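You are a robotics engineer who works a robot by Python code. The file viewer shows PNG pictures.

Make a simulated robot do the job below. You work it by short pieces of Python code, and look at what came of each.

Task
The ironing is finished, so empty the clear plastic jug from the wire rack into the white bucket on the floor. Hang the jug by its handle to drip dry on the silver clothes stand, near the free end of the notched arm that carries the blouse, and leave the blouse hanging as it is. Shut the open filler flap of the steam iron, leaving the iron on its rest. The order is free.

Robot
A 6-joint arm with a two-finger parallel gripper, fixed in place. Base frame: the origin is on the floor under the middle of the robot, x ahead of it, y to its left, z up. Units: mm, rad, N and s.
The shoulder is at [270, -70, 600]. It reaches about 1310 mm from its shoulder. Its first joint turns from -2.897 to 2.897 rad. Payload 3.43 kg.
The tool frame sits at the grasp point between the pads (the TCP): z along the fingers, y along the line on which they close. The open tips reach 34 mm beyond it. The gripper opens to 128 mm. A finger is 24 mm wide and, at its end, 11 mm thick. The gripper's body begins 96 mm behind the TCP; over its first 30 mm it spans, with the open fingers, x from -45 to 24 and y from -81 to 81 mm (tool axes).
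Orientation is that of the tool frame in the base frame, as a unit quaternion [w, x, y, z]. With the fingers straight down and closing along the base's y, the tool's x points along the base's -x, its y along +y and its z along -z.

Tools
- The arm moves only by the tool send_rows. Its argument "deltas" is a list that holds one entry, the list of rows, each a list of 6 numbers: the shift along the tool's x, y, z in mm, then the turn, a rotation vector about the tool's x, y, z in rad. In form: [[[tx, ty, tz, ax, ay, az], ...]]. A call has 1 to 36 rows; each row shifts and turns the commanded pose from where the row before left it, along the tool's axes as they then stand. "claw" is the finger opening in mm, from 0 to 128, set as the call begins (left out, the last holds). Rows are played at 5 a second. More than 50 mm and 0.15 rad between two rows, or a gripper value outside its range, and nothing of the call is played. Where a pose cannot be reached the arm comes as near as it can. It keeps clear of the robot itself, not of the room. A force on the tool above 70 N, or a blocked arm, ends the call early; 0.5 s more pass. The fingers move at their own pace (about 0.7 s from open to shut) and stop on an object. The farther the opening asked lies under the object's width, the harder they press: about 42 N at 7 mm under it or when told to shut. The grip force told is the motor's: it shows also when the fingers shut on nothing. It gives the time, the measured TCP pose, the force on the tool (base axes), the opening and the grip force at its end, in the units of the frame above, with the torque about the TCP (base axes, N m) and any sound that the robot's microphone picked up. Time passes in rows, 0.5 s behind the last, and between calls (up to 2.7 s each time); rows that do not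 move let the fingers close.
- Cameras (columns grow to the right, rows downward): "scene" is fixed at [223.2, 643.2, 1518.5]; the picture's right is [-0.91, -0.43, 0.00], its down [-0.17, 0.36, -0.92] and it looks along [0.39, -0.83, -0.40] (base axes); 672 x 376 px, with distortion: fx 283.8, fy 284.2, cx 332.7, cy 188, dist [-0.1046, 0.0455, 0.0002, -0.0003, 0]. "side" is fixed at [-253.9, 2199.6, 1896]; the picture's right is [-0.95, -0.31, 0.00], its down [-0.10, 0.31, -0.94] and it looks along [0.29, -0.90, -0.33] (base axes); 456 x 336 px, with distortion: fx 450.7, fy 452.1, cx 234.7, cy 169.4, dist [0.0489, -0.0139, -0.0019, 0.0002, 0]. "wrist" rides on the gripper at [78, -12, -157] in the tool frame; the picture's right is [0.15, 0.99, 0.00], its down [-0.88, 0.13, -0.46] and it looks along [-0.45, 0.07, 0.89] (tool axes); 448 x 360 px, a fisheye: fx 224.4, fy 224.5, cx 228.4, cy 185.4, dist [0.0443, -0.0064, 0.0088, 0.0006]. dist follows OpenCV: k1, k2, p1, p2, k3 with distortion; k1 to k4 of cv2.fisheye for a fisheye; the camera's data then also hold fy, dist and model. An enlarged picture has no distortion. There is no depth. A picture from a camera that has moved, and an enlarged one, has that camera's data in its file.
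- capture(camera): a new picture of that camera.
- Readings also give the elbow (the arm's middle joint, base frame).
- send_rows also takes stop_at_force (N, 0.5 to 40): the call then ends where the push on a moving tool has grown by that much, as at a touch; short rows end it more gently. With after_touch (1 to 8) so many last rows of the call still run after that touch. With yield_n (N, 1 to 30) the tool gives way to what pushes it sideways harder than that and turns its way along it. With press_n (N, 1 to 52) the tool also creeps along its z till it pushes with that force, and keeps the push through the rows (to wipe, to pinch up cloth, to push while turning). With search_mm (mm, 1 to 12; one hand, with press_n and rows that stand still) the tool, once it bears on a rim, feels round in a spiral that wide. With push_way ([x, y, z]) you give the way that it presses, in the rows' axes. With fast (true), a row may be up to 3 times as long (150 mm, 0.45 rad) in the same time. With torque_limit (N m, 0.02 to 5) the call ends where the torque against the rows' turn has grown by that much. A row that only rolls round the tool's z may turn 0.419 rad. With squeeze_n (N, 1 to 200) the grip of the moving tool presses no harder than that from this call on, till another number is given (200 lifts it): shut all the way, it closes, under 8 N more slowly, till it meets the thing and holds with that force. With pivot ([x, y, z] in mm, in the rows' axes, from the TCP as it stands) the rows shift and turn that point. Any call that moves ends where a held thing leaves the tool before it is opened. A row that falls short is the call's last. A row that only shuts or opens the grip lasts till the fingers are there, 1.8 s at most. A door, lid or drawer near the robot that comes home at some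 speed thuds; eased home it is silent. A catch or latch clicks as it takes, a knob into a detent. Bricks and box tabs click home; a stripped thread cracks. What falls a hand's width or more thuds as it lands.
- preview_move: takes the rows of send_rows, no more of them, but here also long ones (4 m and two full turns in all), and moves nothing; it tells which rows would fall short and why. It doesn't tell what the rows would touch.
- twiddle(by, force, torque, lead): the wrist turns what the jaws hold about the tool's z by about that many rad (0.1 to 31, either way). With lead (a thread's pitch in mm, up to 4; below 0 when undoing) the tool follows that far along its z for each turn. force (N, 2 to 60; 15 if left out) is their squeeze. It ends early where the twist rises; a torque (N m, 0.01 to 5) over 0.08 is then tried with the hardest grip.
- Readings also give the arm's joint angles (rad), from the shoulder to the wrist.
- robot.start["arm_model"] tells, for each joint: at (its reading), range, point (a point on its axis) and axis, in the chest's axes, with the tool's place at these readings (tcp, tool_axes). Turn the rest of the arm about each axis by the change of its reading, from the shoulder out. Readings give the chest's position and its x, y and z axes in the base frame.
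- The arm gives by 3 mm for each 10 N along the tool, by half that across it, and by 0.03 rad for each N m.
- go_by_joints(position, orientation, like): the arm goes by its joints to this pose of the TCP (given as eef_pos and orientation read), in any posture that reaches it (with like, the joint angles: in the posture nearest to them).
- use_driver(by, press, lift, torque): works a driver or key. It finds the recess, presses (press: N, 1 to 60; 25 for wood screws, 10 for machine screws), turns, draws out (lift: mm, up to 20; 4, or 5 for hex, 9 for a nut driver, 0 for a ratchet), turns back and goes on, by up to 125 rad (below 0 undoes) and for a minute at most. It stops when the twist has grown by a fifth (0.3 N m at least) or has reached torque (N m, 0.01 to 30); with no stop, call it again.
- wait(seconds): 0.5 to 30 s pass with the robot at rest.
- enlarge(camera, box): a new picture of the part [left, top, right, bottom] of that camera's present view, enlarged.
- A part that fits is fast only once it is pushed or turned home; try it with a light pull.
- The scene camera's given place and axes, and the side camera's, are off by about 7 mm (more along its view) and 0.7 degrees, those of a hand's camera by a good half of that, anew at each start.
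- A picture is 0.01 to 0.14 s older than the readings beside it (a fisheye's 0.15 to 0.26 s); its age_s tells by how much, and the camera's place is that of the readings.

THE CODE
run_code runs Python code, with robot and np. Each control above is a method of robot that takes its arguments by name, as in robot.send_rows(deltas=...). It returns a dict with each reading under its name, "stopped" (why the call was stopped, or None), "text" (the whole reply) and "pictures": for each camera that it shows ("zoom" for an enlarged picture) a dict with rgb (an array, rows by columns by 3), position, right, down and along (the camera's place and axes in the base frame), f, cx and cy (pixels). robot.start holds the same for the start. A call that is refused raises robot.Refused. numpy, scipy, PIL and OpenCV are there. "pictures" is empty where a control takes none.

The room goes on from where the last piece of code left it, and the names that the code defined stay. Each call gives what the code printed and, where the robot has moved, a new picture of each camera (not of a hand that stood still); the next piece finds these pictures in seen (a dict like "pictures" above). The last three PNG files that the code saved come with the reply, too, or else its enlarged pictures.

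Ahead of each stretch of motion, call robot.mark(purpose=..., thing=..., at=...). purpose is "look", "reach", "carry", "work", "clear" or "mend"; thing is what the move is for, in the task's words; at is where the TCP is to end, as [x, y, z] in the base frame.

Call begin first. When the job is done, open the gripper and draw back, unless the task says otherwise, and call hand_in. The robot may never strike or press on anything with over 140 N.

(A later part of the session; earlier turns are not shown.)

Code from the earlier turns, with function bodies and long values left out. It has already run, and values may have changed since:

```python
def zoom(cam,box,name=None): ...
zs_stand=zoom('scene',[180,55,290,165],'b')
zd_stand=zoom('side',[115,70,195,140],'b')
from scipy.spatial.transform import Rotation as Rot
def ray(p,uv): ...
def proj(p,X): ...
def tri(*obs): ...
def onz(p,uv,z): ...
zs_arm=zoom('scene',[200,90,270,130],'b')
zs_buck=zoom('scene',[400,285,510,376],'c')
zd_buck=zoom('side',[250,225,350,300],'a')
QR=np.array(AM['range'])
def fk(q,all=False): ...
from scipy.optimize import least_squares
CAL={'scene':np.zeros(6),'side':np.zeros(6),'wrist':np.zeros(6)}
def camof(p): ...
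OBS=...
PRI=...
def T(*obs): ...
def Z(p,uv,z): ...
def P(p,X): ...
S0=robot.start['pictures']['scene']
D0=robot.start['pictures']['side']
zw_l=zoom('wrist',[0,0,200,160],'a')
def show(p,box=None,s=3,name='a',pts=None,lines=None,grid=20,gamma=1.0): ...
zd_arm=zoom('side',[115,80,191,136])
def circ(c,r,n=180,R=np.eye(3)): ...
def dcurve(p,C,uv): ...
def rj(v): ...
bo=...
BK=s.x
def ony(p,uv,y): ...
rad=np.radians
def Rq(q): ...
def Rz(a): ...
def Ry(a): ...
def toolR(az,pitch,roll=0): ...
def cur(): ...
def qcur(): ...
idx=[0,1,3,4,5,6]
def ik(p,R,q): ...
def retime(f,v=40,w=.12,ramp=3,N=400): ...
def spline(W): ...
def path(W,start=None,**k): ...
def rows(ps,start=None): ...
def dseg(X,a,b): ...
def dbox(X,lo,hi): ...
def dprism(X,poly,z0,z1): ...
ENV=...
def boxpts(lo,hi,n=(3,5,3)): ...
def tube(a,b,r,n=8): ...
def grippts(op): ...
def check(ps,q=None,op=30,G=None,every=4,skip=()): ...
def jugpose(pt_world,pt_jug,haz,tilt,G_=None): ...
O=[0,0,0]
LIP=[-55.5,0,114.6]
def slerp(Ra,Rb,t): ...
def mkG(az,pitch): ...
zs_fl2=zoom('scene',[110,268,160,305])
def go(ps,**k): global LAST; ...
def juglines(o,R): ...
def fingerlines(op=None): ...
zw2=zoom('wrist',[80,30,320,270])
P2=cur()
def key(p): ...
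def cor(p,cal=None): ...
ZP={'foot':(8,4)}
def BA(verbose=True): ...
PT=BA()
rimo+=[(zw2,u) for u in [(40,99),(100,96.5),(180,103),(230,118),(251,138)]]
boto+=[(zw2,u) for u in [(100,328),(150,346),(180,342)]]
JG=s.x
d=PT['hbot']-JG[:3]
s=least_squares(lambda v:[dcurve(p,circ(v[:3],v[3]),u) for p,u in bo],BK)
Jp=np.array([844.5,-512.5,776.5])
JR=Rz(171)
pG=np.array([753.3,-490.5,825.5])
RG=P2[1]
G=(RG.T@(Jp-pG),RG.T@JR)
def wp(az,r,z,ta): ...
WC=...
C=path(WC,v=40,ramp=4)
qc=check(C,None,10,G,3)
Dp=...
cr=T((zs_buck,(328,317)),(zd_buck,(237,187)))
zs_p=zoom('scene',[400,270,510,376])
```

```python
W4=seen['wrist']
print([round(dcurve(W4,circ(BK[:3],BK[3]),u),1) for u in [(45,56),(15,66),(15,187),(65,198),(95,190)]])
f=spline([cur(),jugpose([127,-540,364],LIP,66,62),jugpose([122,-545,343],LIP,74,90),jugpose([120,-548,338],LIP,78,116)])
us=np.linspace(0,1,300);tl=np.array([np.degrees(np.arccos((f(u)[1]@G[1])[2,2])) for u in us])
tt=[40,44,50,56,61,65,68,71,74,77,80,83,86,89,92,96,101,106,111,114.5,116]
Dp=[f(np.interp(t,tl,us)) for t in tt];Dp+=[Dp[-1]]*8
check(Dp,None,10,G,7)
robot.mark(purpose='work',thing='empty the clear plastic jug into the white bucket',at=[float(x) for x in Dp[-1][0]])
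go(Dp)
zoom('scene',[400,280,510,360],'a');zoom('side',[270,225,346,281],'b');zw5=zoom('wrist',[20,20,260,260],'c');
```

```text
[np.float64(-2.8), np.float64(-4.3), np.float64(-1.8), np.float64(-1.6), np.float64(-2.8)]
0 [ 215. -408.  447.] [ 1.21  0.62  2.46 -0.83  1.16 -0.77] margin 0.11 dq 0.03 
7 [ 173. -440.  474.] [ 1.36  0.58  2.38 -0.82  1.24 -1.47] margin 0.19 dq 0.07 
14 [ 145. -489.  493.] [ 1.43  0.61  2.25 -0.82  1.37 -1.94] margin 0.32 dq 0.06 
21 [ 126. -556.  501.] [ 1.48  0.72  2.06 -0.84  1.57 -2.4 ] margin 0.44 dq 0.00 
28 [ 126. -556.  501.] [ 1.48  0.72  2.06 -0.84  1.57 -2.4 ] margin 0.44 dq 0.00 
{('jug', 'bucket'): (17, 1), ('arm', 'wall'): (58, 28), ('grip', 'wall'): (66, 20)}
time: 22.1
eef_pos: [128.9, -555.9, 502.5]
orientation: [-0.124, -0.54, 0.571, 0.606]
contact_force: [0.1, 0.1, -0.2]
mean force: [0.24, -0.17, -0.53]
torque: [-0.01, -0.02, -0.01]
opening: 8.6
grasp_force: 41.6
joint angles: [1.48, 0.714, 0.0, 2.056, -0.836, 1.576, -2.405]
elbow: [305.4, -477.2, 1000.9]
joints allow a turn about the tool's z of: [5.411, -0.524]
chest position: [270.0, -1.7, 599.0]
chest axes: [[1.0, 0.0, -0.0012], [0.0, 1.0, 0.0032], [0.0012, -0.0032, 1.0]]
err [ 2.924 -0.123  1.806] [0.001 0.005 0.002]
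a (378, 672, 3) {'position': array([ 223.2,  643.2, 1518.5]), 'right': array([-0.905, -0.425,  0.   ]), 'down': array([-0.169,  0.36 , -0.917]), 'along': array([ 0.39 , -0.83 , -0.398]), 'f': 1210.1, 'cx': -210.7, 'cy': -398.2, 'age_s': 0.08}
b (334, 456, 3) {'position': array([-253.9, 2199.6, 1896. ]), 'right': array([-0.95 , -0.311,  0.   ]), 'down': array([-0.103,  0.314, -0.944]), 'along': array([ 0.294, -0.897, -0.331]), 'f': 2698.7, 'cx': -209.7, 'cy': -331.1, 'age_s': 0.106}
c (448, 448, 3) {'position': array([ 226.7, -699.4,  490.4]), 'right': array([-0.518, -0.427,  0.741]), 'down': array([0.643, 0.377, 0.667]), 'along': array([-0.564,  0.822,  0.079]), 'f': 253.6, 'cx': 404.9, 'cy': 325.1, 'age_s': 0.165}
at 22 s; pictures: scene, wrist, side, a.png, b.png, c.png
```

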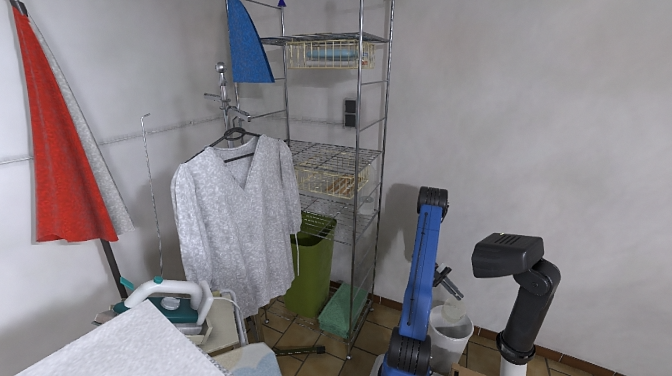

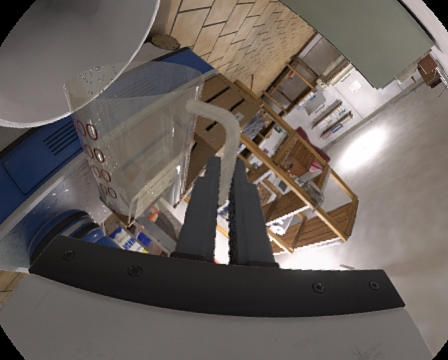

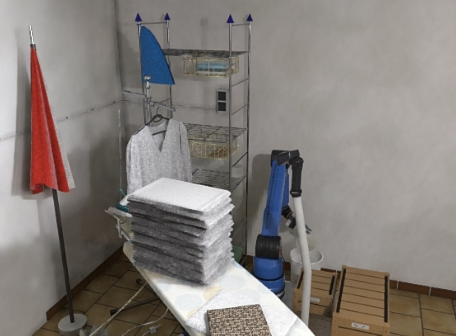

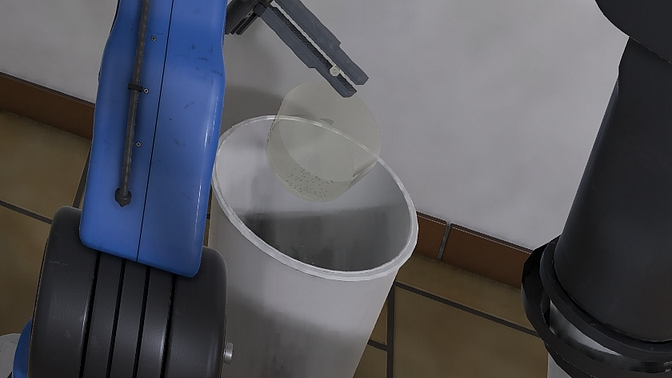

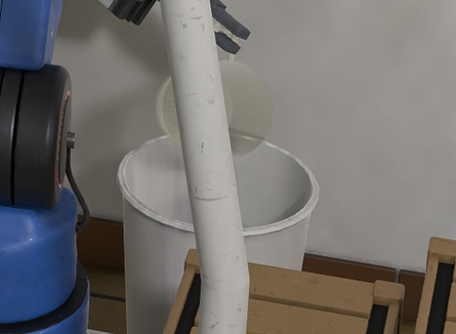

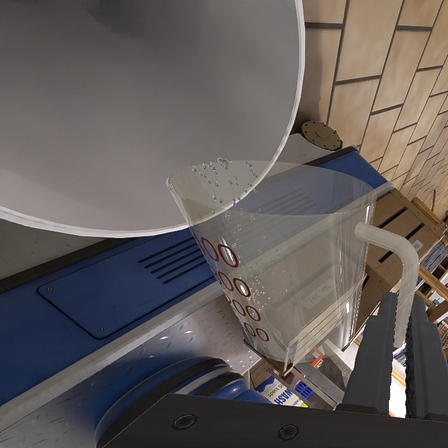

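```python
aE=T((zs_arm,(473,276)),(zd_arm,(356,178.5)))[0];aR=T((zs_stand,(306,186)),(zd_stand,(196,152)))[0]
k1=T((zs_arm,(458,233)),(zd_arm,(350,164.5)))[0];k6=T((zs_arm,(379,198)),(zd_arm,(298.7,149)))[0]
print(aE,aR,k1,k6,PT['ball'],np.degrees(np.arctan2(*(aE-PT['ball'])[[1,0]])),np.degrees(np.arctan2(*(k1-k6)[[1,0]])))
aD=Rz(148.8)[:,0]
ENV['mast']=lambda X:np.minimum(dseg(X,[130,200,1240],[60,200,1200])-80,dseg(X,[60,200,1200],[20,170,300])-50)
preh=jugpose(aE+55*aD+[0,0,4],[69,0,79],245,54)
qh,e=ik(*preh,np.array([-.5,-.1,0,1.07,-.8,1.37,2.8]));print(qh,e,preh[0])
qs,_=ik(*cur(),qcur())
from scipy.special import comb
from scipy.optimize import minimize
GP=np.vstack([boxpts([-45,-81,-150],[24,81,-96],(2,3,2)),boxpts([55,-32,-195],[105,10,-140],(2,2,2)),[[0,0,34]],G[0]+np.vstack([circ([0,0,0],45,8),circ([0,0,115],56,8)])@G[1].T])
def bez(v,u):
    Cp=np.vstack([qs[idx],v.reshape(-1,6),qh[idx]]);n=len(Cp)-1
    Q=sum(comb(n,i)*(u**i*(1-u)**(n-i))[:,None]*Cp[i] for i in range(n+1));o=np.zeros((len(u),7));o[:,idx]=Q;return o
U=np.linspace(0,1,26)
def cost(v):
    Q=bez(v,U);F=[fk(q,True) for q in Q]
    X=np.array([f[0]+GP@f[1].T for f in F]);Wc=np.array([[f[2][5],(f[2][5]+f[2][4])/2,f[2][4],f[2][3]] for f in F])
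    r=[]
    for b in ['rackside','shelf','shelf2','sleeve','blouse','wall','bucket','column','mast']:
        r.append(3*np.maximum(0,(35 if b=='bucket' else 60)-ENV[b](X.reshape(-1,3)).reshape(len(U),-1).min(1)))
        r.append(3*np.maximum(0,120-ENV[b](Wc.reshape(-1,3)).reshape(len(U),-1).min(1)))
    r.append(3*np.maximum(0,[160-dseg(x,f[2][1],f[2][3]).min() for x,f in zip(X,F)]))
    r.append(3000*np.maximum(0,.08-np.minimum(Q-QR[:,0],QR[:,1]-Q)[:,idx]).ravel())
    r.append(np.diff([f[0] for f in F],axis=0).ravel());r.append(.5*np.diff(Wc[:,0],axis=0).ravel())
    r.append(np.ravel([250*Rot.from_matrix(a[1].T@b[1]).as_rotvec() for a,b in zip(F,F[1:])]));r.append(100*np.diff(Q,axis=0).ravel())
    return np.concatenate(r)
v0=np.array([[1.3,-.1,2.6,-.9,1.6,-1.],[.8,-.6,2.6,-.8,1.6,.2],[-.3,-.6,2.0,-.8,1.6,1.6]]).ravel()
s=least_squares(cost,v0,max_nfev=25);vb=s.x;print(s.cost,vb.reshape(-1,6))
H=retime(lambda u:fk(bez(vb,np.array([u]))[0]),v=48,w=.14,ramp=2);print(len(H))
check(H,None,10,G,3);
```

```text
[ 791.407   17.458 1382.12 ] [1017.201 -112.508 1387.107] [ 798.024   14.694 1394.269] [ 870.366  -28.925 1395.319] [1019.997 -121.48  1523.254] 148.70850563435877 148.91216442121907
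[-0.614 -0.186  0.     1.107 -0.867  1.467  2.901] 8.674485155722044e-08 [ 721.251   14.046 1388.323]
76929.72269943998 [[ 1.469  0.175  2.426 -0.092  1.467 -1.745]
 [ 0.703 -0.824  3.08   1.475  1.46  -0.908]
 [-0.022 -0.492  1.598  0.397  0.908  1.91 ]]
33
0 [ 133. -547.  508.] [ 1.48  0.7   2.07 -0.81  1.57 -2.38] margin 0.43 dq 0.03 
3 [ 190. -459.  557.] [ 1.44  0.51  2.19 -0.54  1.54 -2.16] margin 0.37 dq 0.11 
6 [ 282. -363.  602.] [ 1.34  0.28  2.32 -0.22  1.51 -1.86] margin 0.24 dq 0.11 
9 [ 379. -279.  640.] [ 1.19  0.05  2.42  0.1   1.46 -1.49] margin 0.14 dq 0.14 
12 [ 470. -210.  685.] [ 0.98 -0.17  2.45  0.36  1.41 -0.99] margin 0.12 dq 0.18 
15 [ 551. -150.  764.] [ 0.7  -0.34  2.37  0.52  1.34 -0.33] margin 0.20 dq 0.24 
18 [613. -96. 877.] [ 0.41 -0.43  2.18  0.5   1.27  0.41] margin 0.39 dq 0.24 
21 [ 654.  -51. 1004.] [ 0.15 -0.45  1.93  0.33  1.24  1.1 ] margin 0.63 dq 0.22 
24 [ 686.  -18. 1136.] [-0.1  -0.4   1.66  0.05  1.24  1.75] margin 0.77 dq 0.21 
27 [ 711.    2. 1264.] [-0.34 -0.32  1.39 -0.32  1.29  2.33] margin 0.67 dq 0.18 
30 [ 722.   12. 1365.] [-0.55 -0.22  1.16 -0.74  1.41  2.79] margin 0.21 dq 0.14 
32 [ 721.   14. 1388.] [-0.61 -0.19  1.11 -0.87  1.47  2.9 ] margin 0.10 dq 0.04 
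{('arm', 'wall'): (62, 0), ('jug', 'column'): (58, 12), ('arm', 'post'): (50, 14), ('arm', 'rackside'): (54, 14), ('grip', 'post'): (66, 14), ('grip', 'rackside'): (70, 14), ('arm', 'mast'): (22, 16), ('grip', 'standarm'): (27, 31), ('jug', 'standarm'): (28, 32)}
at 22 s; pictures: none, as the robot has not moved
```

```python
zs_m=zoom('scene',[450,220,590,376],'a');zd_m=zoom('side',[255,135,331,205],'b')
print(robot.preview_move(deltas=[rows(H)])['text'])
```

```text
a (378, 672, 3) {'position': array([ 223.2,  643.2, 1518.5]), 'right': array([-0.905, -0.425,  0.   ]), 'down': array([-0.169,  0.36 , -0.917]), 'along': array([ 0.39 , -0.83 , -0.398]), 'f': 642.1, 'cx': -109.2, 'cy': -73.8, 'age_s': 0.08}
b (334, 456, 3) {'position': array([-253.9, 2199.6, 1896. ]), 'right': array([-0.95 , -0.311,  0.   ]), 'down': array([-0.103,  0.314, -0.944]), 'along': array([ 0.294, -0.897, -0.331]), 'f': 2156.4, 'cx': -50.4, 'cy': 163.9, 'age_s': 0.106}
every row is in reach
at 22 s; pictures: scene, wrist, side, a.png, b.png
```

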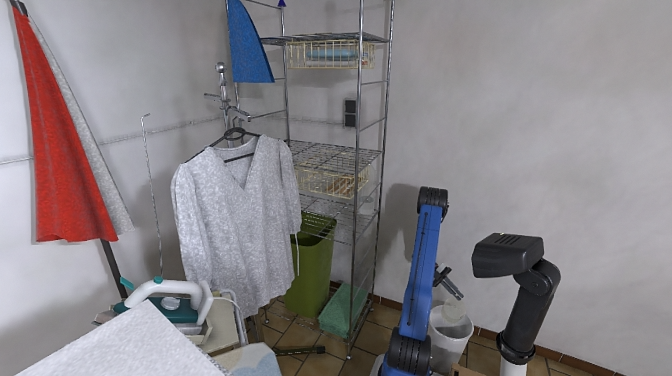

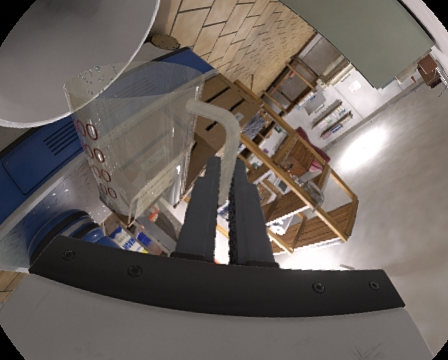

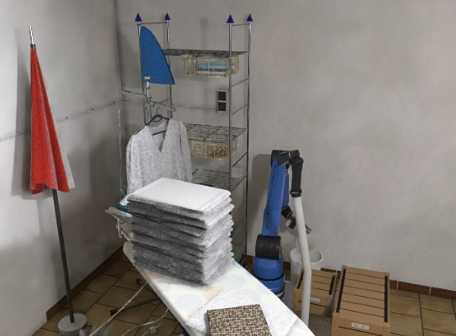

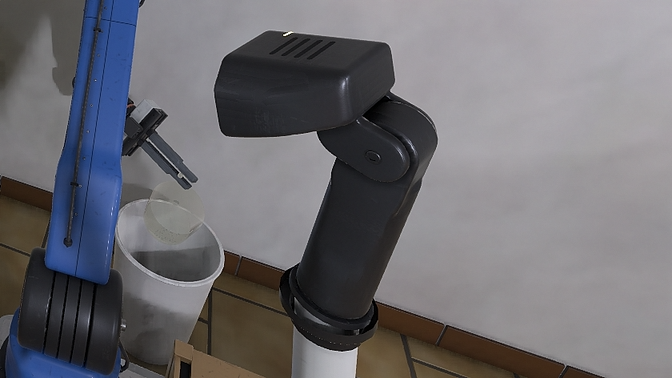

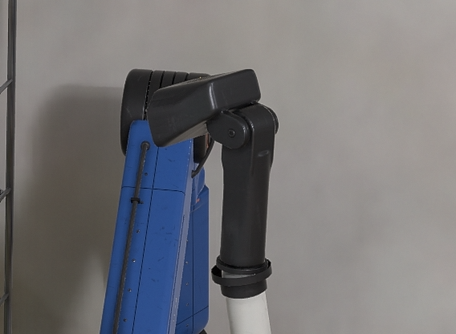

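```python
for a,b in [((373,157),(232,131)),((388,45),(251,70)),((345,74),(210,84)),((223,135),(158,146)),((328,335),(243,290))]: print(T((zs_m,a),(zd_m,b)))
print(Z(zs_m,(268,31),1250),Z(zs_m,(268,31),1230))
q=qcur()
for p,R in H[10:24:2]:
    q,_=ik(p,R,q);print(fk(q,True)[2][3])
```

```text
(array([  91.998,  243.842, 1231.727]), [1.3, 1.3])
(array([  86.139,  183.506, 1277.186]), [0.0, 0.0])
(array([ 116.551,  230.601, 1274.781]), [1.2, 1.2])
(array([ 169.238,  219.803, 1200.315]), [1.3, 1.3])
(array([  75.471,  233.739, 1064.078]), [1.7, 1.7])
[ 148.521  147.469 1250.   ] [ 142.543  110.196 1230.   ]
[ 282.97   -98.064 1173.05 ]
[ 241.069  -28.035 1171.49 ]
[ 184.86    16.758 1160.653]
[ 127.038   27.365 1146.961]
[  86.463    9.169 1137.739]
[  67.726  -22.885 1134.83 ]
[  69.238  -58.089 1137.399]
at 22 s; pictures: none, as the robot has not moved
```

```python
robot.mark(purpose='carry',thing='clear plastic jug',at=[float(x) for x in H[-1][0]])
go(H)
def armlines(E=None,D=None,w=11,h=16):
    E=aE if E is None else E;D=aD if D is None else D;N=np.cross([0,0,1],D);Uz=np.array([0,0,1.])
    c=[E+a*w/2*N+b*h/2*Uz for a,b in [(1,1),(1,-1),(-1,-1),(-1,1),(1,1)]]
    return [np.array(c)]+[np.array([x,x-250*D]) for x in c[:4]]
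def jugnow(): p,R=cur();return p+R@G[0],R@G[1]
P6=cur()
zw6=zoom('wrist',[140,40,300,200]);show(zw6,None,2.2,'a',lines=armlines()+juglines(*jugnow()),grid=40)
zs6=zoom('scene',[210,90,322,153]);show(zs6,None,1.5,'b',lines=armlines()+juglines(*jugnow()),grid=40)
zd6=zoom('side',[140,85,216,141]);show(zd6,None,2.2,'c',lines=armlines()+juglines(*jugnow()),grid=40)
```

```text
time: 29.5
eef_pos: [718.3, 16.1, 1385.6]
orientation: [0.335, 0.815, 0.247, 0.403]
contact_force: [-0.2, -0.1, 0.3]
torque: [-0.03, -0.01, -0.03]
opening: 8.6
grasp_force: 41.9
joint angles: [-0.628, -0.192, 0.0, 1.115, -0.876, 1.473, 2.911]
elbow: [218.7, -108.8, 1169.3]
joints allow a turn about the tool's z of: [0.0, -5.76]
chest position: [271.7, -0.8, 598.0]
chest axes: [[1.0, 0.0001, -0.0012], [-0.0001, 1.0, 0.0005], [0.0012, -0.0005, 1.0]]
err [-2.951  2.054 -2.723] [0.001 0.001 0.001]
None (448, 448, 3) {'position': array([ 628.3,  130.4, 1486.8]), 'right': array([ 0.211, -0.548,  0.809]), 'down': array([-0.844, -0.52 , -0.132]), 'along': array([ 0.493, -0.655, -0.572]), 'f': 525.4, 'cx': 249.5, 'cy': 411.0, 'age_s': 0.187}
None (378, 672, 3) {'position': array([ 223.2,  643.2, 1518.5]), 'right': array([-0.905, -0.425,  0.   ]), 'down': array([-0.169,  0.36 , -0.917]), 'along': array([ 0.39 , -0.83 , -0.398]), 'f': 1628.6, 'cx': 729.3, 'cy': 578.6, 'age_s': 0.101}
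None (334, 456, 3) {'position': array([-253.9, 2199.6, 1896. ]), 'right': array([-0.95 , -0.311,  0.   ]), 'down': array([-0.103,  0.314, -0.944]), 'along': array([ 0.294, -0.897, -0.331]), 'f': 2702.8, 'cx': 567.0, 'cy': 503.1, 'age_s': 0.095}
at 30 s; pictures: scene, wrist, side, a.png, b.png, c.png
```

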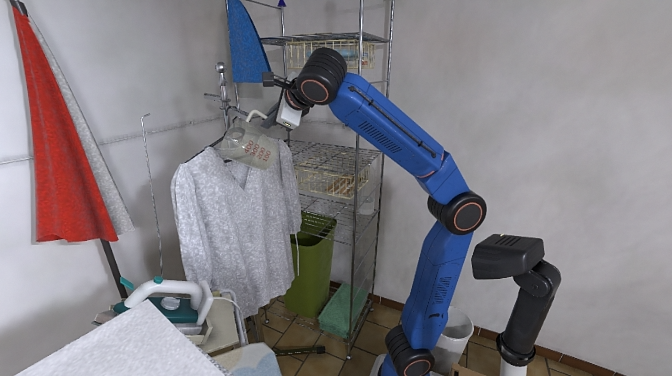

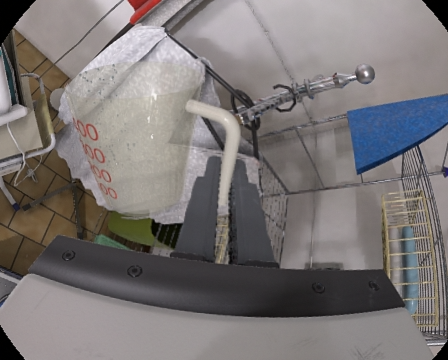

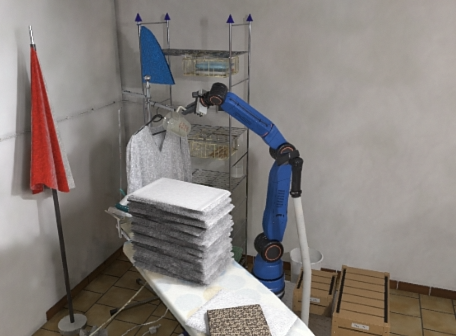

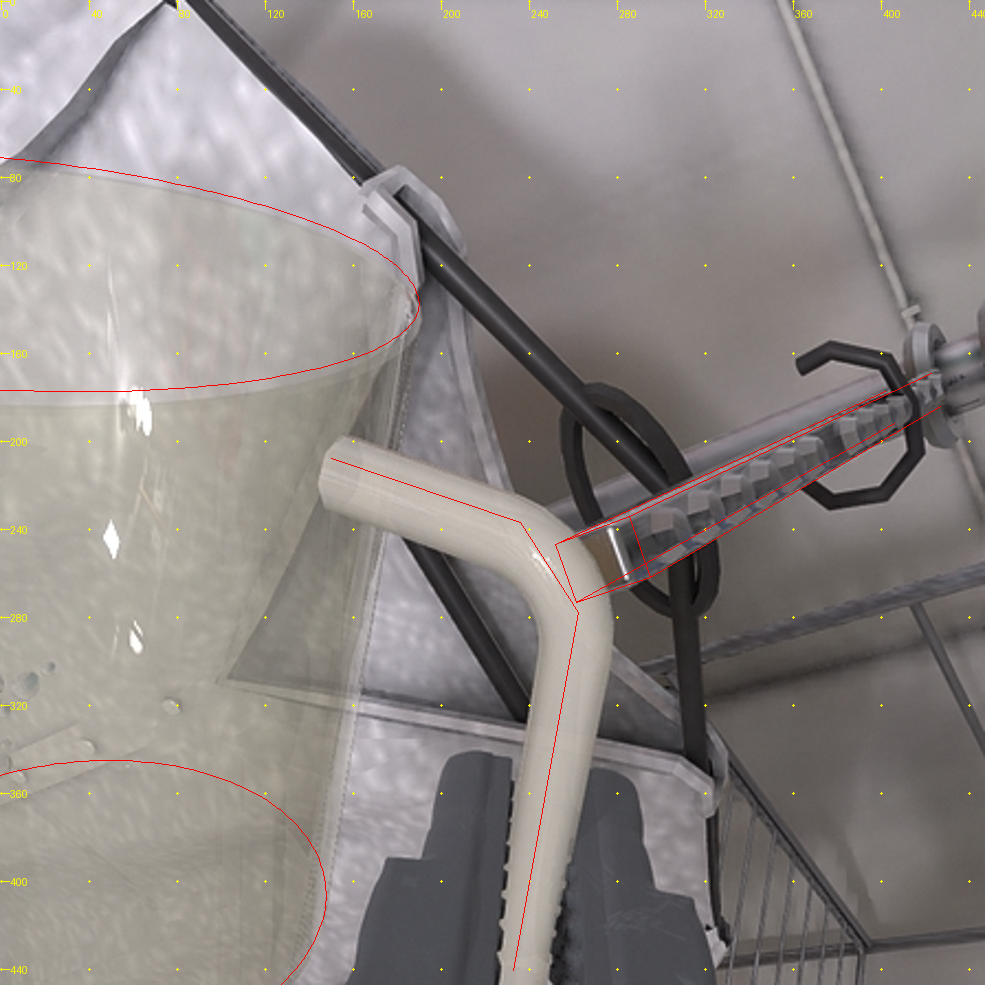

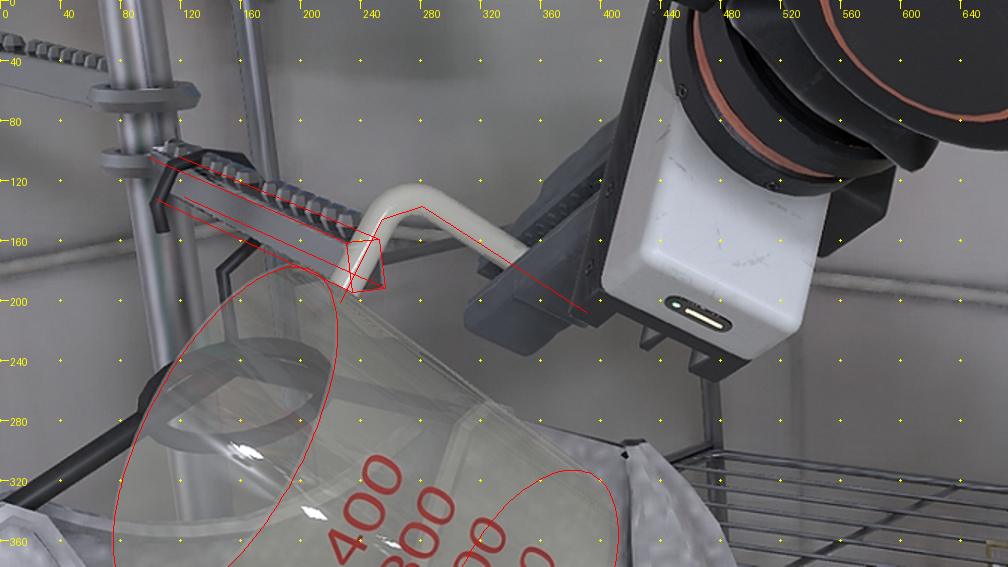

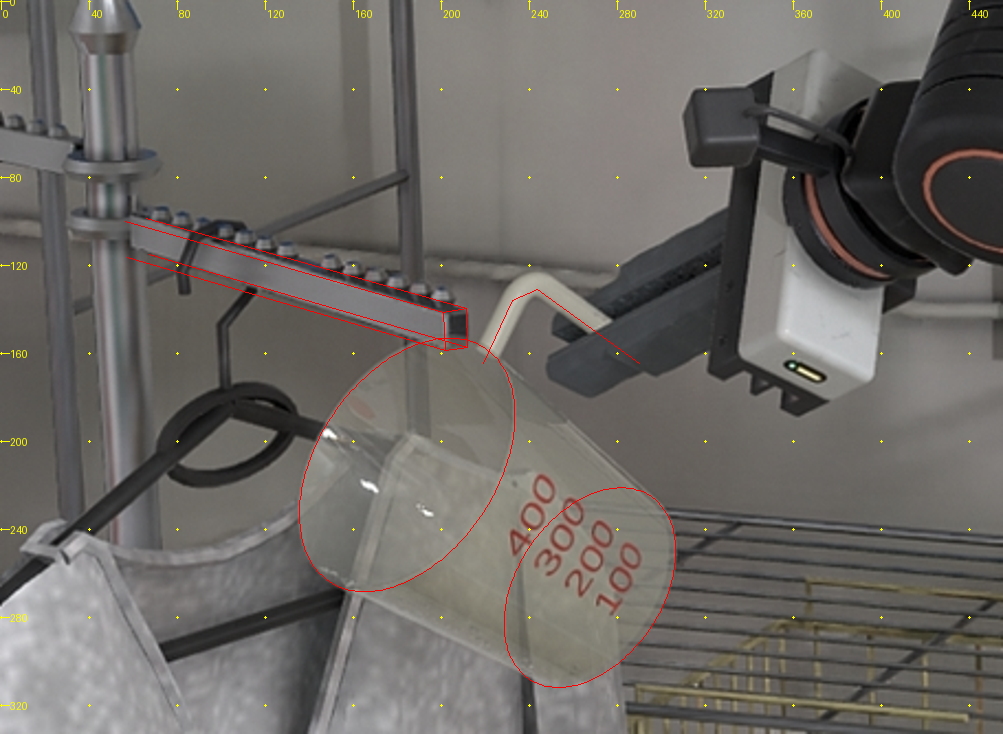

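```python
W6=seen['wrist']
zw6b=zoom('wrist',[180,70,270,160]);show(zw6b,None,2.2,'a',grid=40,gamma=.8)
zw6c=zoom('wrist',[260,30,390,140]);show(zw6c,None,2.2,'b',grid=40)
show(zs_arm,[400,190,520,320],7,'c',grid=10)
```

```text
None (448, 448, 3) {'position': array([ 628.3,  130.4, 1486.8]), 'right': array([ 0.211, -0.548,  0.809]), 'down': array([-0.844, -0.52 , -0.132]), 'along': array([ 0.493, -0.655, -0.572]), 'f': 990.4, 'cx': 240.7, 'cy': 560.1, 'age_s': 0.187}
None (448, 448, 3) {'position': array([ 628.3,  130.4, 1486.8]), 'right': array([ 0.211, -0.548,  0.809]), 'down': array([-0.844, -0.52 , -0.132]), 'along': array([ 0.493, -0.655, -0.572]), 'f': 507.7, 'cx': -73.1, 'cy': 526.5, 'age_s': 0.187}
at 30 s; pictures: a.png, b.png, c.png
```

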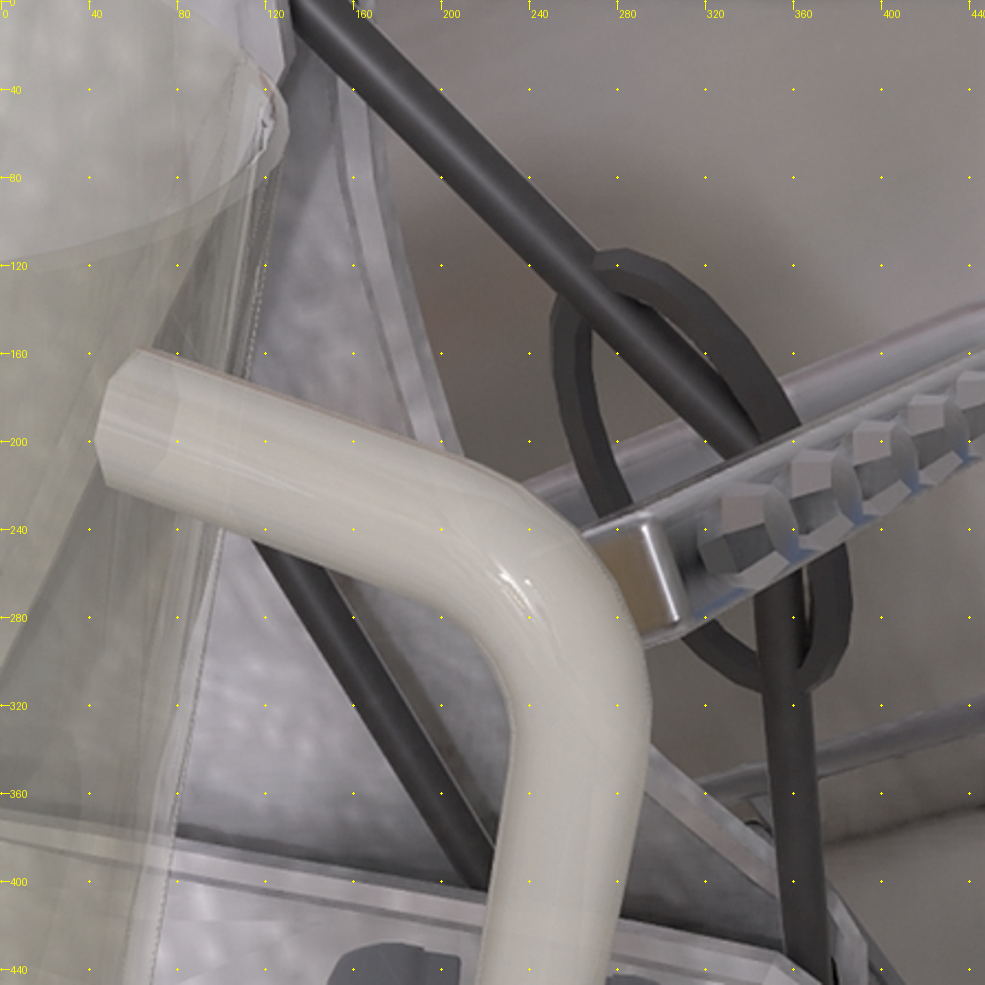

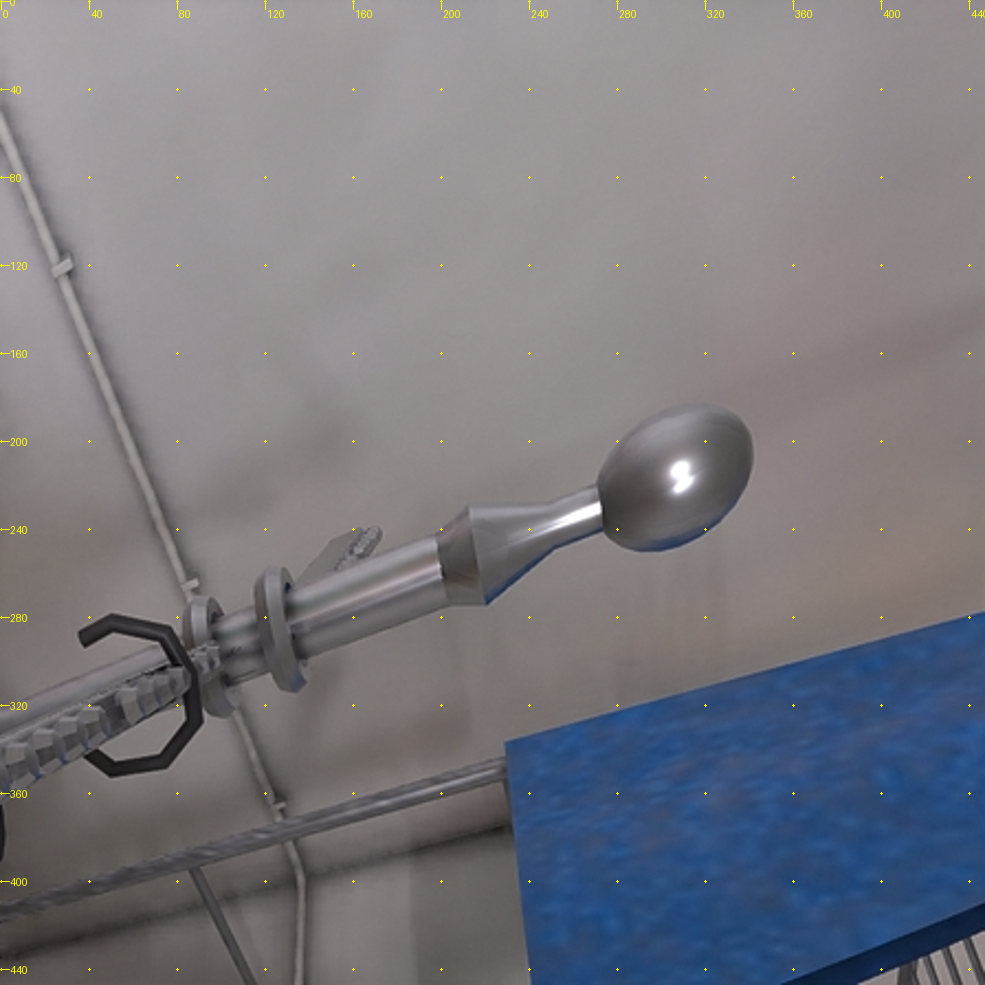

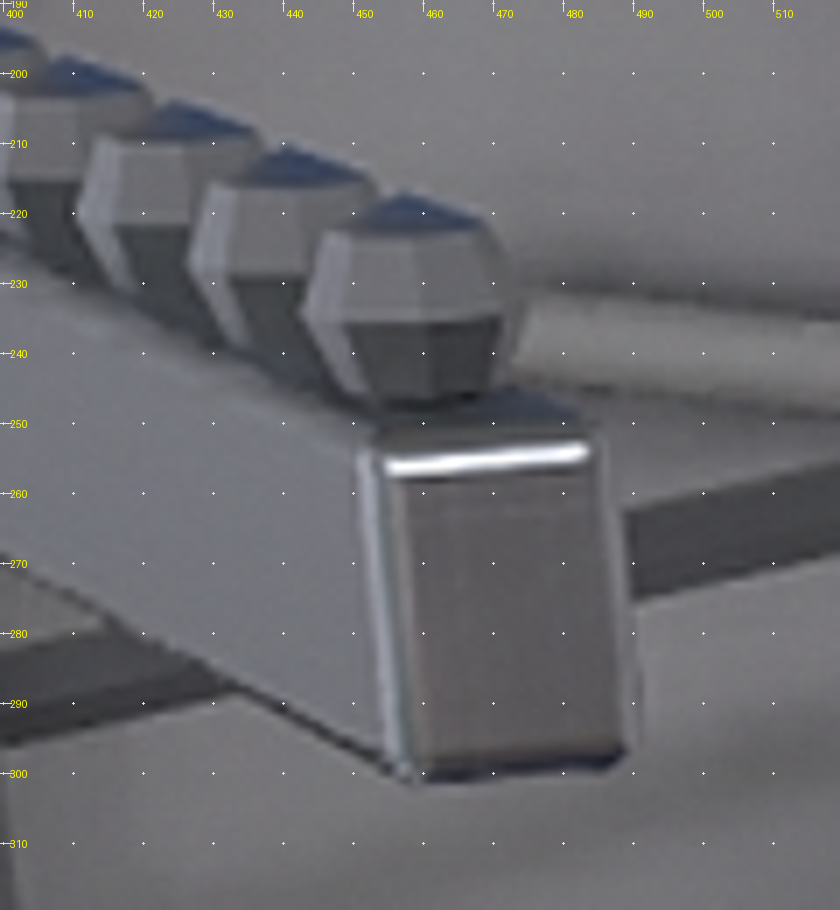

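```python
show(zs6,[200,100,400,260],5,'a',grid=20)
show(zd6,[190,105,310,195],8,'b',grid=10)
zw6i=zoom('wrist',[0,20,110,200]);show(zw6i,None,2.2,'c',grid=40)
```

```text
None (448, 448, 3) {'position': array([ 628.3,  130.4, 1486.8]), 'right': array([ 0.211, -0.548,  0.809]), 'down': array([-0.844, -0.52 , -0.132]), 'along': array([ 0.493, -0.655, -0.572]), 'f': 200.1, 'cx': 428.9, 'cy': 428.9, 'age_s': 0.187}
at 30 s; pictures: a.png, b.png, c.png
```

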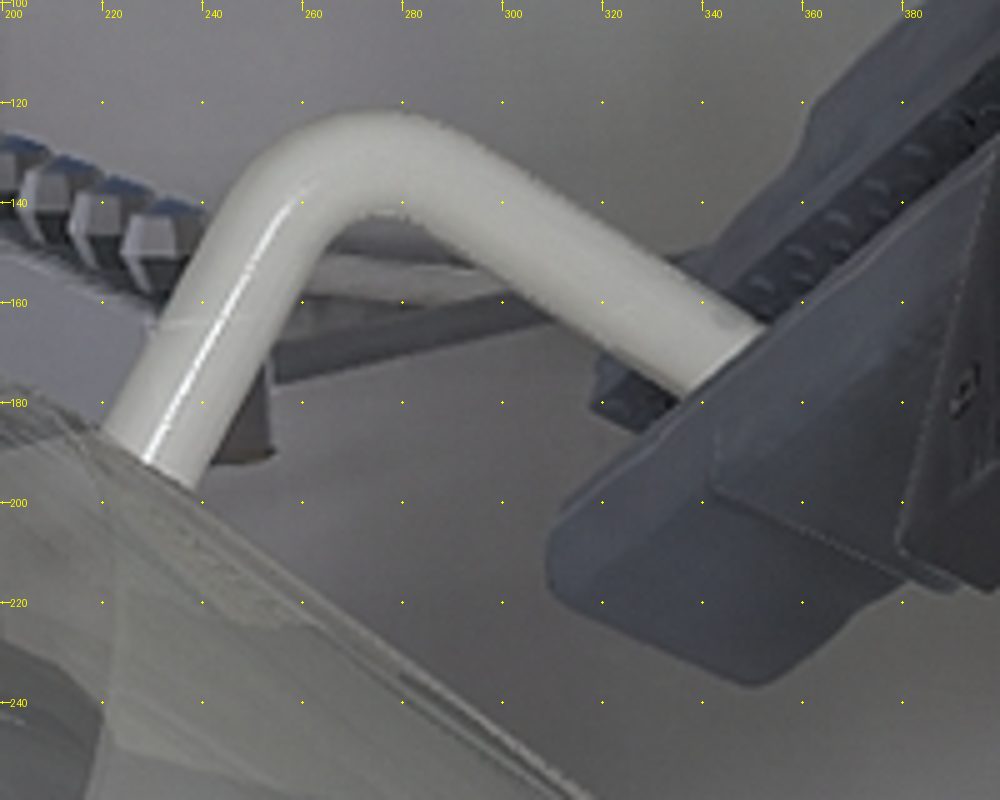

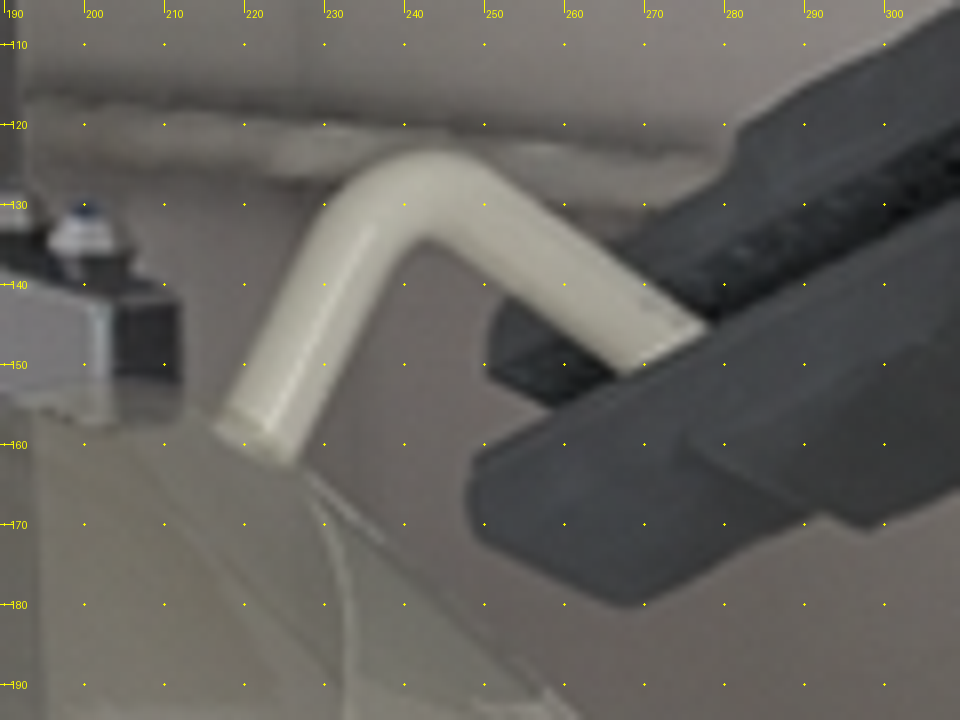

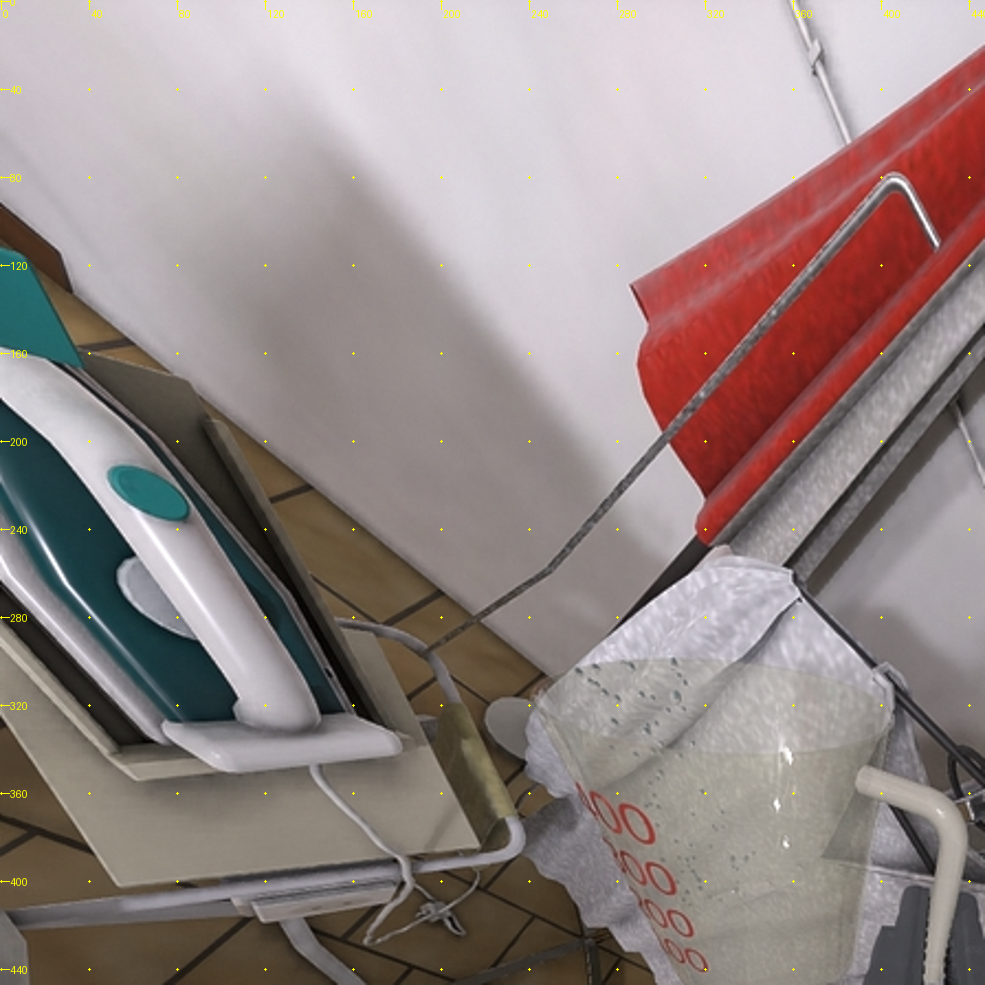

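```python
OBS['etop']=[(zs_arm,(469,254.3)),(zw6b,(301,257.5)),(zd6,(207.3,142))]
OBS['k1']=[(zs_arm,(458.3,232.5)),(zw6b,(340,243)),(zd6,(200.3,135.5))]
OBS['k2']=[(zs_arm,(441.7,226)),(zw6b,(374,225))]
OBS['k3']=[(zs_arm,(425.5,219)),(zw6b,(401,210.5))]
OBS['ball'].append((zw6c,(306,216.5)))
OBS['hook']=[(zs_arm,(264,240)),(zd_arm,(232.5,162.5)),(zw6c,(37,290))]
OBS['restcorner'].append((zw6i,(53,402)))
OBS['ibutton']=[(zs_fl2,(577,101)),(zw6i,(66,223))]
OBS['j4']=[(zw6,(0,0))];del OBS['j4']
PT=BA(False)
for n in ['etop','k1','k2','k3','ball','hook','restcorner','ibutton']: print(n,T(*OBS[n]))
d=PT['etop']-PT['ball'];d[2]=0;aD=d/np.linalg.norm(d);aN=np.cross([0,0,1],aD);print(np.degrees(np.arctan2(aD[1],aD[0])))
def onplane(p,uv,X0,n):
    o,d=ray(cor(p),uv);return o+d*((X0-o)@n)/(d@n)
AR=np.stack([aD,aN,[0,0,1]],1)
for u in [(453,252),(486.5,250.5),(457,301.5),(491,299)]: print((onplane(zs_arm,u,PT['etop'],aD)-PT['etop'])@AR)
for u in [(457.5,217),(443,233),(474,233)]: print((onplane(zs_arm,u,PT['k1'],aD)-PT['etop'])@AR)
def hcurve(zt,rb,br,sl=0):
    a=np.linspace(np.pi/2,0,10)
    c=np.vstack([[48,0,zt],np.stack([rb-br+br*np.cos(a),0*a,zt-br+br*np.sin(a)],1),[rb,0,27]]);c[0,2]+=sl;return c
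ho=[(zs6,u) for u in [(231.5,187),(241,168),(251,148),(262,136),(277,132),(292,137.5),(310,148.5),(335,164.5)]]+[(zd6,u) for u in [(223,156),(229,144),(235.5,133),(243,128.8),(252,133),(268,145)]]+[(zw6b,u) for u in [(80,197.5),(140,217),(195,236),(228,256),(252,283),(264,325),(257,380),(249,430)]]+[(zw6,(239,430))]
ro=[(zs6,u) for u in [(200,178),(223,205),(160,187),(100,260),(76,350)]]+[(zd6,u) for u in [(233,185),(205,153),(136,230),(165,268)]]+[(zw6,u) for u in [(40,78),(120,96),(189,140),(140,174),(40,183.5)]]
o0,RJ0=jugnow()
def rh(v):
    R=Rot.from_rotvec(v[3:6]).as_matrix()@RJ0;o=o0+RJ0@[70,0,80]+v[:3]-R@[70,0,80]
    return [dcurve(p,o+hcurve(*v[6:])@R.T,u)/1.5 for p,u in ho]+[dcurve(p,o+circ([0,0,115],55.8)@R.T,u)/4 for p,u in ro]+list(v[:3]/3)+list(v[3:6]/.015)
s=least_squares(rh,[0,0,0,0,0,0,101,90,12,0],x_scale=[1,1,1,.01,.01,.01,1,1,1,1]);print(s.x,s.fun.round(1));v=s.x
RJ=Rot.from_rotvec(v[3:6]).as_matrix()@RJ0;oJ=o0+RJ0@[70,0,80]+v[:3]-RJ@[70,0,80];HC=hcurve(*v[6:])
print((oJ+HC@RJ.T-PT['etop'])@AR)
```

```text
{'scene': array([-6.1  ,  2.221, -0.173,  0.002, -0.005, -0.   ]), 'side': array([ 0.794,  2.209,  3.298, -0.003,  0.004, -0.002]), 'wrist': array([ 2.485, -3.285,  6.603,  0.001,  0.   ,  0.   ]), (np.float64(704.6), np.float64(-250.4), np.float64(968.5)): array([-0.601,  0.753,  0.696, -0.001, -0.001, -0.   ]), (np.float64(731.2), np.float64(-356.9), np.float64(937.8)): array([ 0.609, -0.187, -0.671,  0.   ,  0.   , -0.   ]), (np.float64(744.4), np.float64(-63.5), np.float64(1084.3)): array([ 0.055, -0.487,  0.551,  0.001,  0.001, -0.001]), (np.float64(628.3), np.float64(130.4), np.float64(1486.8)): array([ 0.266, -0.513, -0.234,  0.   , -0.001,  0.001])}
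etop (array([ 788.769,   20.538, 1388.892]), [0.3, 0.1, 0.3])
k1 (array([ 797.864,   14.461, 1393.385]), [0.5, 0.4, 0.3])
k2 (array([ 812.771,    5.232, 1393.791]), [0.1, 0.1])
k3 (array([ 827.359,   -3.603, 1393.962]), [0.2, 0.2])
ball (array([1017.91 , -118.732, 1522.779]), [1.0, 0.9, 0.4])
hook (array([ 951.771,  -53.666, 1372.05 ]), [0.2, 0.2, 0.2])
restcorner (array([704.357, 272.76 , 808.346]), [0.6, 0.3, 0.3])
ibutton (array([ 874.203,  340.261, 1023.538]), [0.5, 0.5])
148.76183352988264
[-0.    -4.977  1.002]
[0.    5.65  0.527]
[  0.     -5.601 -14.277]
[ -0.      5.296 -14.568]
[-8.949  0.446 10.193]
[-8.949 -4.739  5.687]
[-8.949  5.086  4.858]
[ -1.861   0.748   0.559  -0.008  -0.008  -0.    101.486  91.268  13.026
  -0.088] [-0.7 -0.9 -1.1 -0.5 -0.1  0.1 -0.2 -0.3 -0.3 -0.1  0.2 -0.1 -0.2  0.1
  0.5  0.   0.3  0.7 -0.5  0.2  0.4 -0.1 -0.3 -0.8 -0.4  0.6  0.9 -0.3
 -0.3 -0.3 -0.1 -0.   0.2 -0.1  0.4  0.7 -0.  -0.6  0.2  0.2 -0.5 -0.6
 -0. ]
[[ 60.694 -28.928  -8.598]
 [ 59.007 -11.381  15.975]
 [ 58.861  -9.903  17.693]
 [ 58.683  -8.152  19.128]
 [ 58.476  -6.181  20.235]
 [ 58.249  -4.048  20.981]
 [ 58.007  -1.82   21.343]
 [ 57.758   0.437  21.311]
 [ 57.51    2.653  20.884]
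 [ 57.269   4.762  20.077]
 [ 57.044   6.699  18.914]
 [ 51.23   56.196 -17.052]]
at 30 s; pictures: none, as the robot has not moved
```

```python
p,R=cur();G=(R.T@(oJ-p),R.T@RJ)
HD=np.vstack([np.linspace(a,b,12) for a,b in zip(HC,HC[1:])])
WALL=np.vstack([circ([0,0,z],45+10.8*z/115,90) for z in np.linspace(0,115,58)])
def darm(X):
    Y=(X-PT['etop'])@AR
    return np.minimum(dbox(Y,[-250,-5.5,-14.5],[0,5.5,.8]),dseg(Y,[-11,0,5],[-250,0,5])-5)
def fing(op): return np.vstack([boxpts([-12,s*op/2,-90],[12,s*(op/2+11),34],(5,3,30)) for s in (1,-1)]+[boxpts([-12,s*op/2,-90],[12,s*(op/2+19),5],(5,3,30)) for s in (1,-1)])
def clear(p,R,op=9):
    o=p+R@G[0];Rj=R@G[1]
    return np.array([darm(o+HD@Rj.T).min()-4.8,darm(o+WALL@Rj.T).min(),darm(p+fing(op)@R.T).min()])
best=max(((min(clear(p-95*aD+dn*aN+[0,0,dz],R)),dn,dz) for dn in np.arange(-8,4,1.) for dz in np.arange(-5,5,.5)));print(best,clear(p-95*aD,R))
for dn in (-6,-4,-2,0):print(dn,[clear(p-95*aD+dn*aN+[0,0,dz],R).round(1) for dz in (-2,0,2)])
```

```text
(np.float64(5.230128331507349), np.float64(-5.0), np.float64(3.5)) [ 5.643  4.565 12.509]
-6 [array([0.3, 9.9, 7.3]), array([2. , 8.4, 6.7]), array([3.7, 7. , 6.3])]
-4 [array([1.4, 8.6, 9.2]), array([3.1, 7.1, 8.6]), array([4.8, 5.6, 8.3])]
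-2 [array([ 2.8,  7.3, 11.1]), array([ 4.3,  5.8, 10.6]), array([ 5.8,  4.3, 10.3])]
0 [array([ 3.9,  6. , 13. ]), array([ 5.6,  4.6, 12.5]), array([ 7. ,  3. , 12.3])]
at 30 s; pictures: none, as the robot has not moved
```

```python
p,R=cur();tgt=p-95*aD-1*aN+[0,0,-.2]
Th=path([(tgt,R)],v=12,ramp=1);check(Th,None,10,G,5)
robot.mark(purpose='carry',thing='hang the jug by its handle on the notched arm',at=[float(x) for x in tgt])
go(Th,stop_at_force=4)
aE=PT['etop']-[0,0,7]
def hl(): o,Rj=jugnow();return [o+HC@Rj.T,o+circ([0,0,115],55.8)@Rj.T]
zw7=zoom('wrist',[160,70,290,200]);show(zw7,None,2.2,'a',lines=armlines(h=15)+hl(),grid=40)
zs7=zoom('scene',[205,92,280,140]);show(zs7,None,1.5,'b',lines=hl(),grid=40)
zd7=zoom('side',[140,85,200,130]);show(zd7,None,2.2,'c',lines=hl(),grid=40)
```

```text
0 [ 722.   14. 1386.] [-0.61 -0.19  1.12 -0.86  1.46  2.9 ] margin 0.10 dq 0.02 
5 [ 768.  -14. 1385.] [-0.46 -0.15  1.08 -0.76  1.37  2.82] margin 0.18 dq 0.03 
9 [ 800.  -32. 1385.] [-0.37 -0.11  1.05 -0.7   1.32  2.77] margin 0.23 dq 0.01 
{('grip', 'standarm'): (9, 7), ('jug', 'standarm'): (5, 6), ('jug', 'blouse'): (50, 9)}
time: 33.8
eef_pos: [800.3, -34.3, 1385.6]
orientation: [0.334, 0.815, 0.247, 0.403]
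contact_force: [-0.3, 0.9, -0.3]
torque: [-0.02, 0.04, 0.0]
opening: 8.6
grasp_force: 41.9
joint angles: [-0.368, -0.113, 0.0, 1.045, -0.695, 1.318, 2.768]
elbow: [249.2, -77.9, 1175.9]
joints allow a turn about the tool's z of: [0.175, -5.76]
chest position: [271.8, -0.8, 597.9]
chest axes: [[1.0, 0.0, -0.0014], [0.0, 1.0, 0.0005], [0.0014, -0.0005, 1.0]]
err [ 0.255 -1.988  0.2  ] [0.002 0.    0.001]
None (448, 448, 3) {'position': array([ 711.7,   80.8, 1486. ]), 'right': array([ 0.211, -0.549,  0.809]), 'down': array([-0.844, -0.52 , -0.132]), 'along': array([ 0.493, -0.655, -0.573]), 'f': 693.9, 'cx': 236.2, 'cy': 400.0, 'age_s': 0.17}
None (378, 672, 3) {'position': array([ 223.2,  643.2, 1518.5]), 'right': array([-0.905, -0.425,  0.   ]), 'down': array([-0.169,  0.36 , -0.917]), 'along': array([ 0.39 , -0.83 , -0.398]), 'f': 2118.1, 'cx': 1024.8, 'cy': 737.8, 'age_s': 0.084}
None (334, 456, 3) {'position': array([-253.9, 2199.6, 1896. ]), 'right': array([-0.95 , -0.311,  0.   ]), 'down': array([-0.103,  0.314, -0.944]), 'along': array([ 0.294, -0.897, -0.331]), 'f': 3361.1, 'cx': 709.3, 'cy': 625.6, 'age_s': 0.078}
at 34 s; pictures: scene, wrist, side, a.png, b.png, c.png
```

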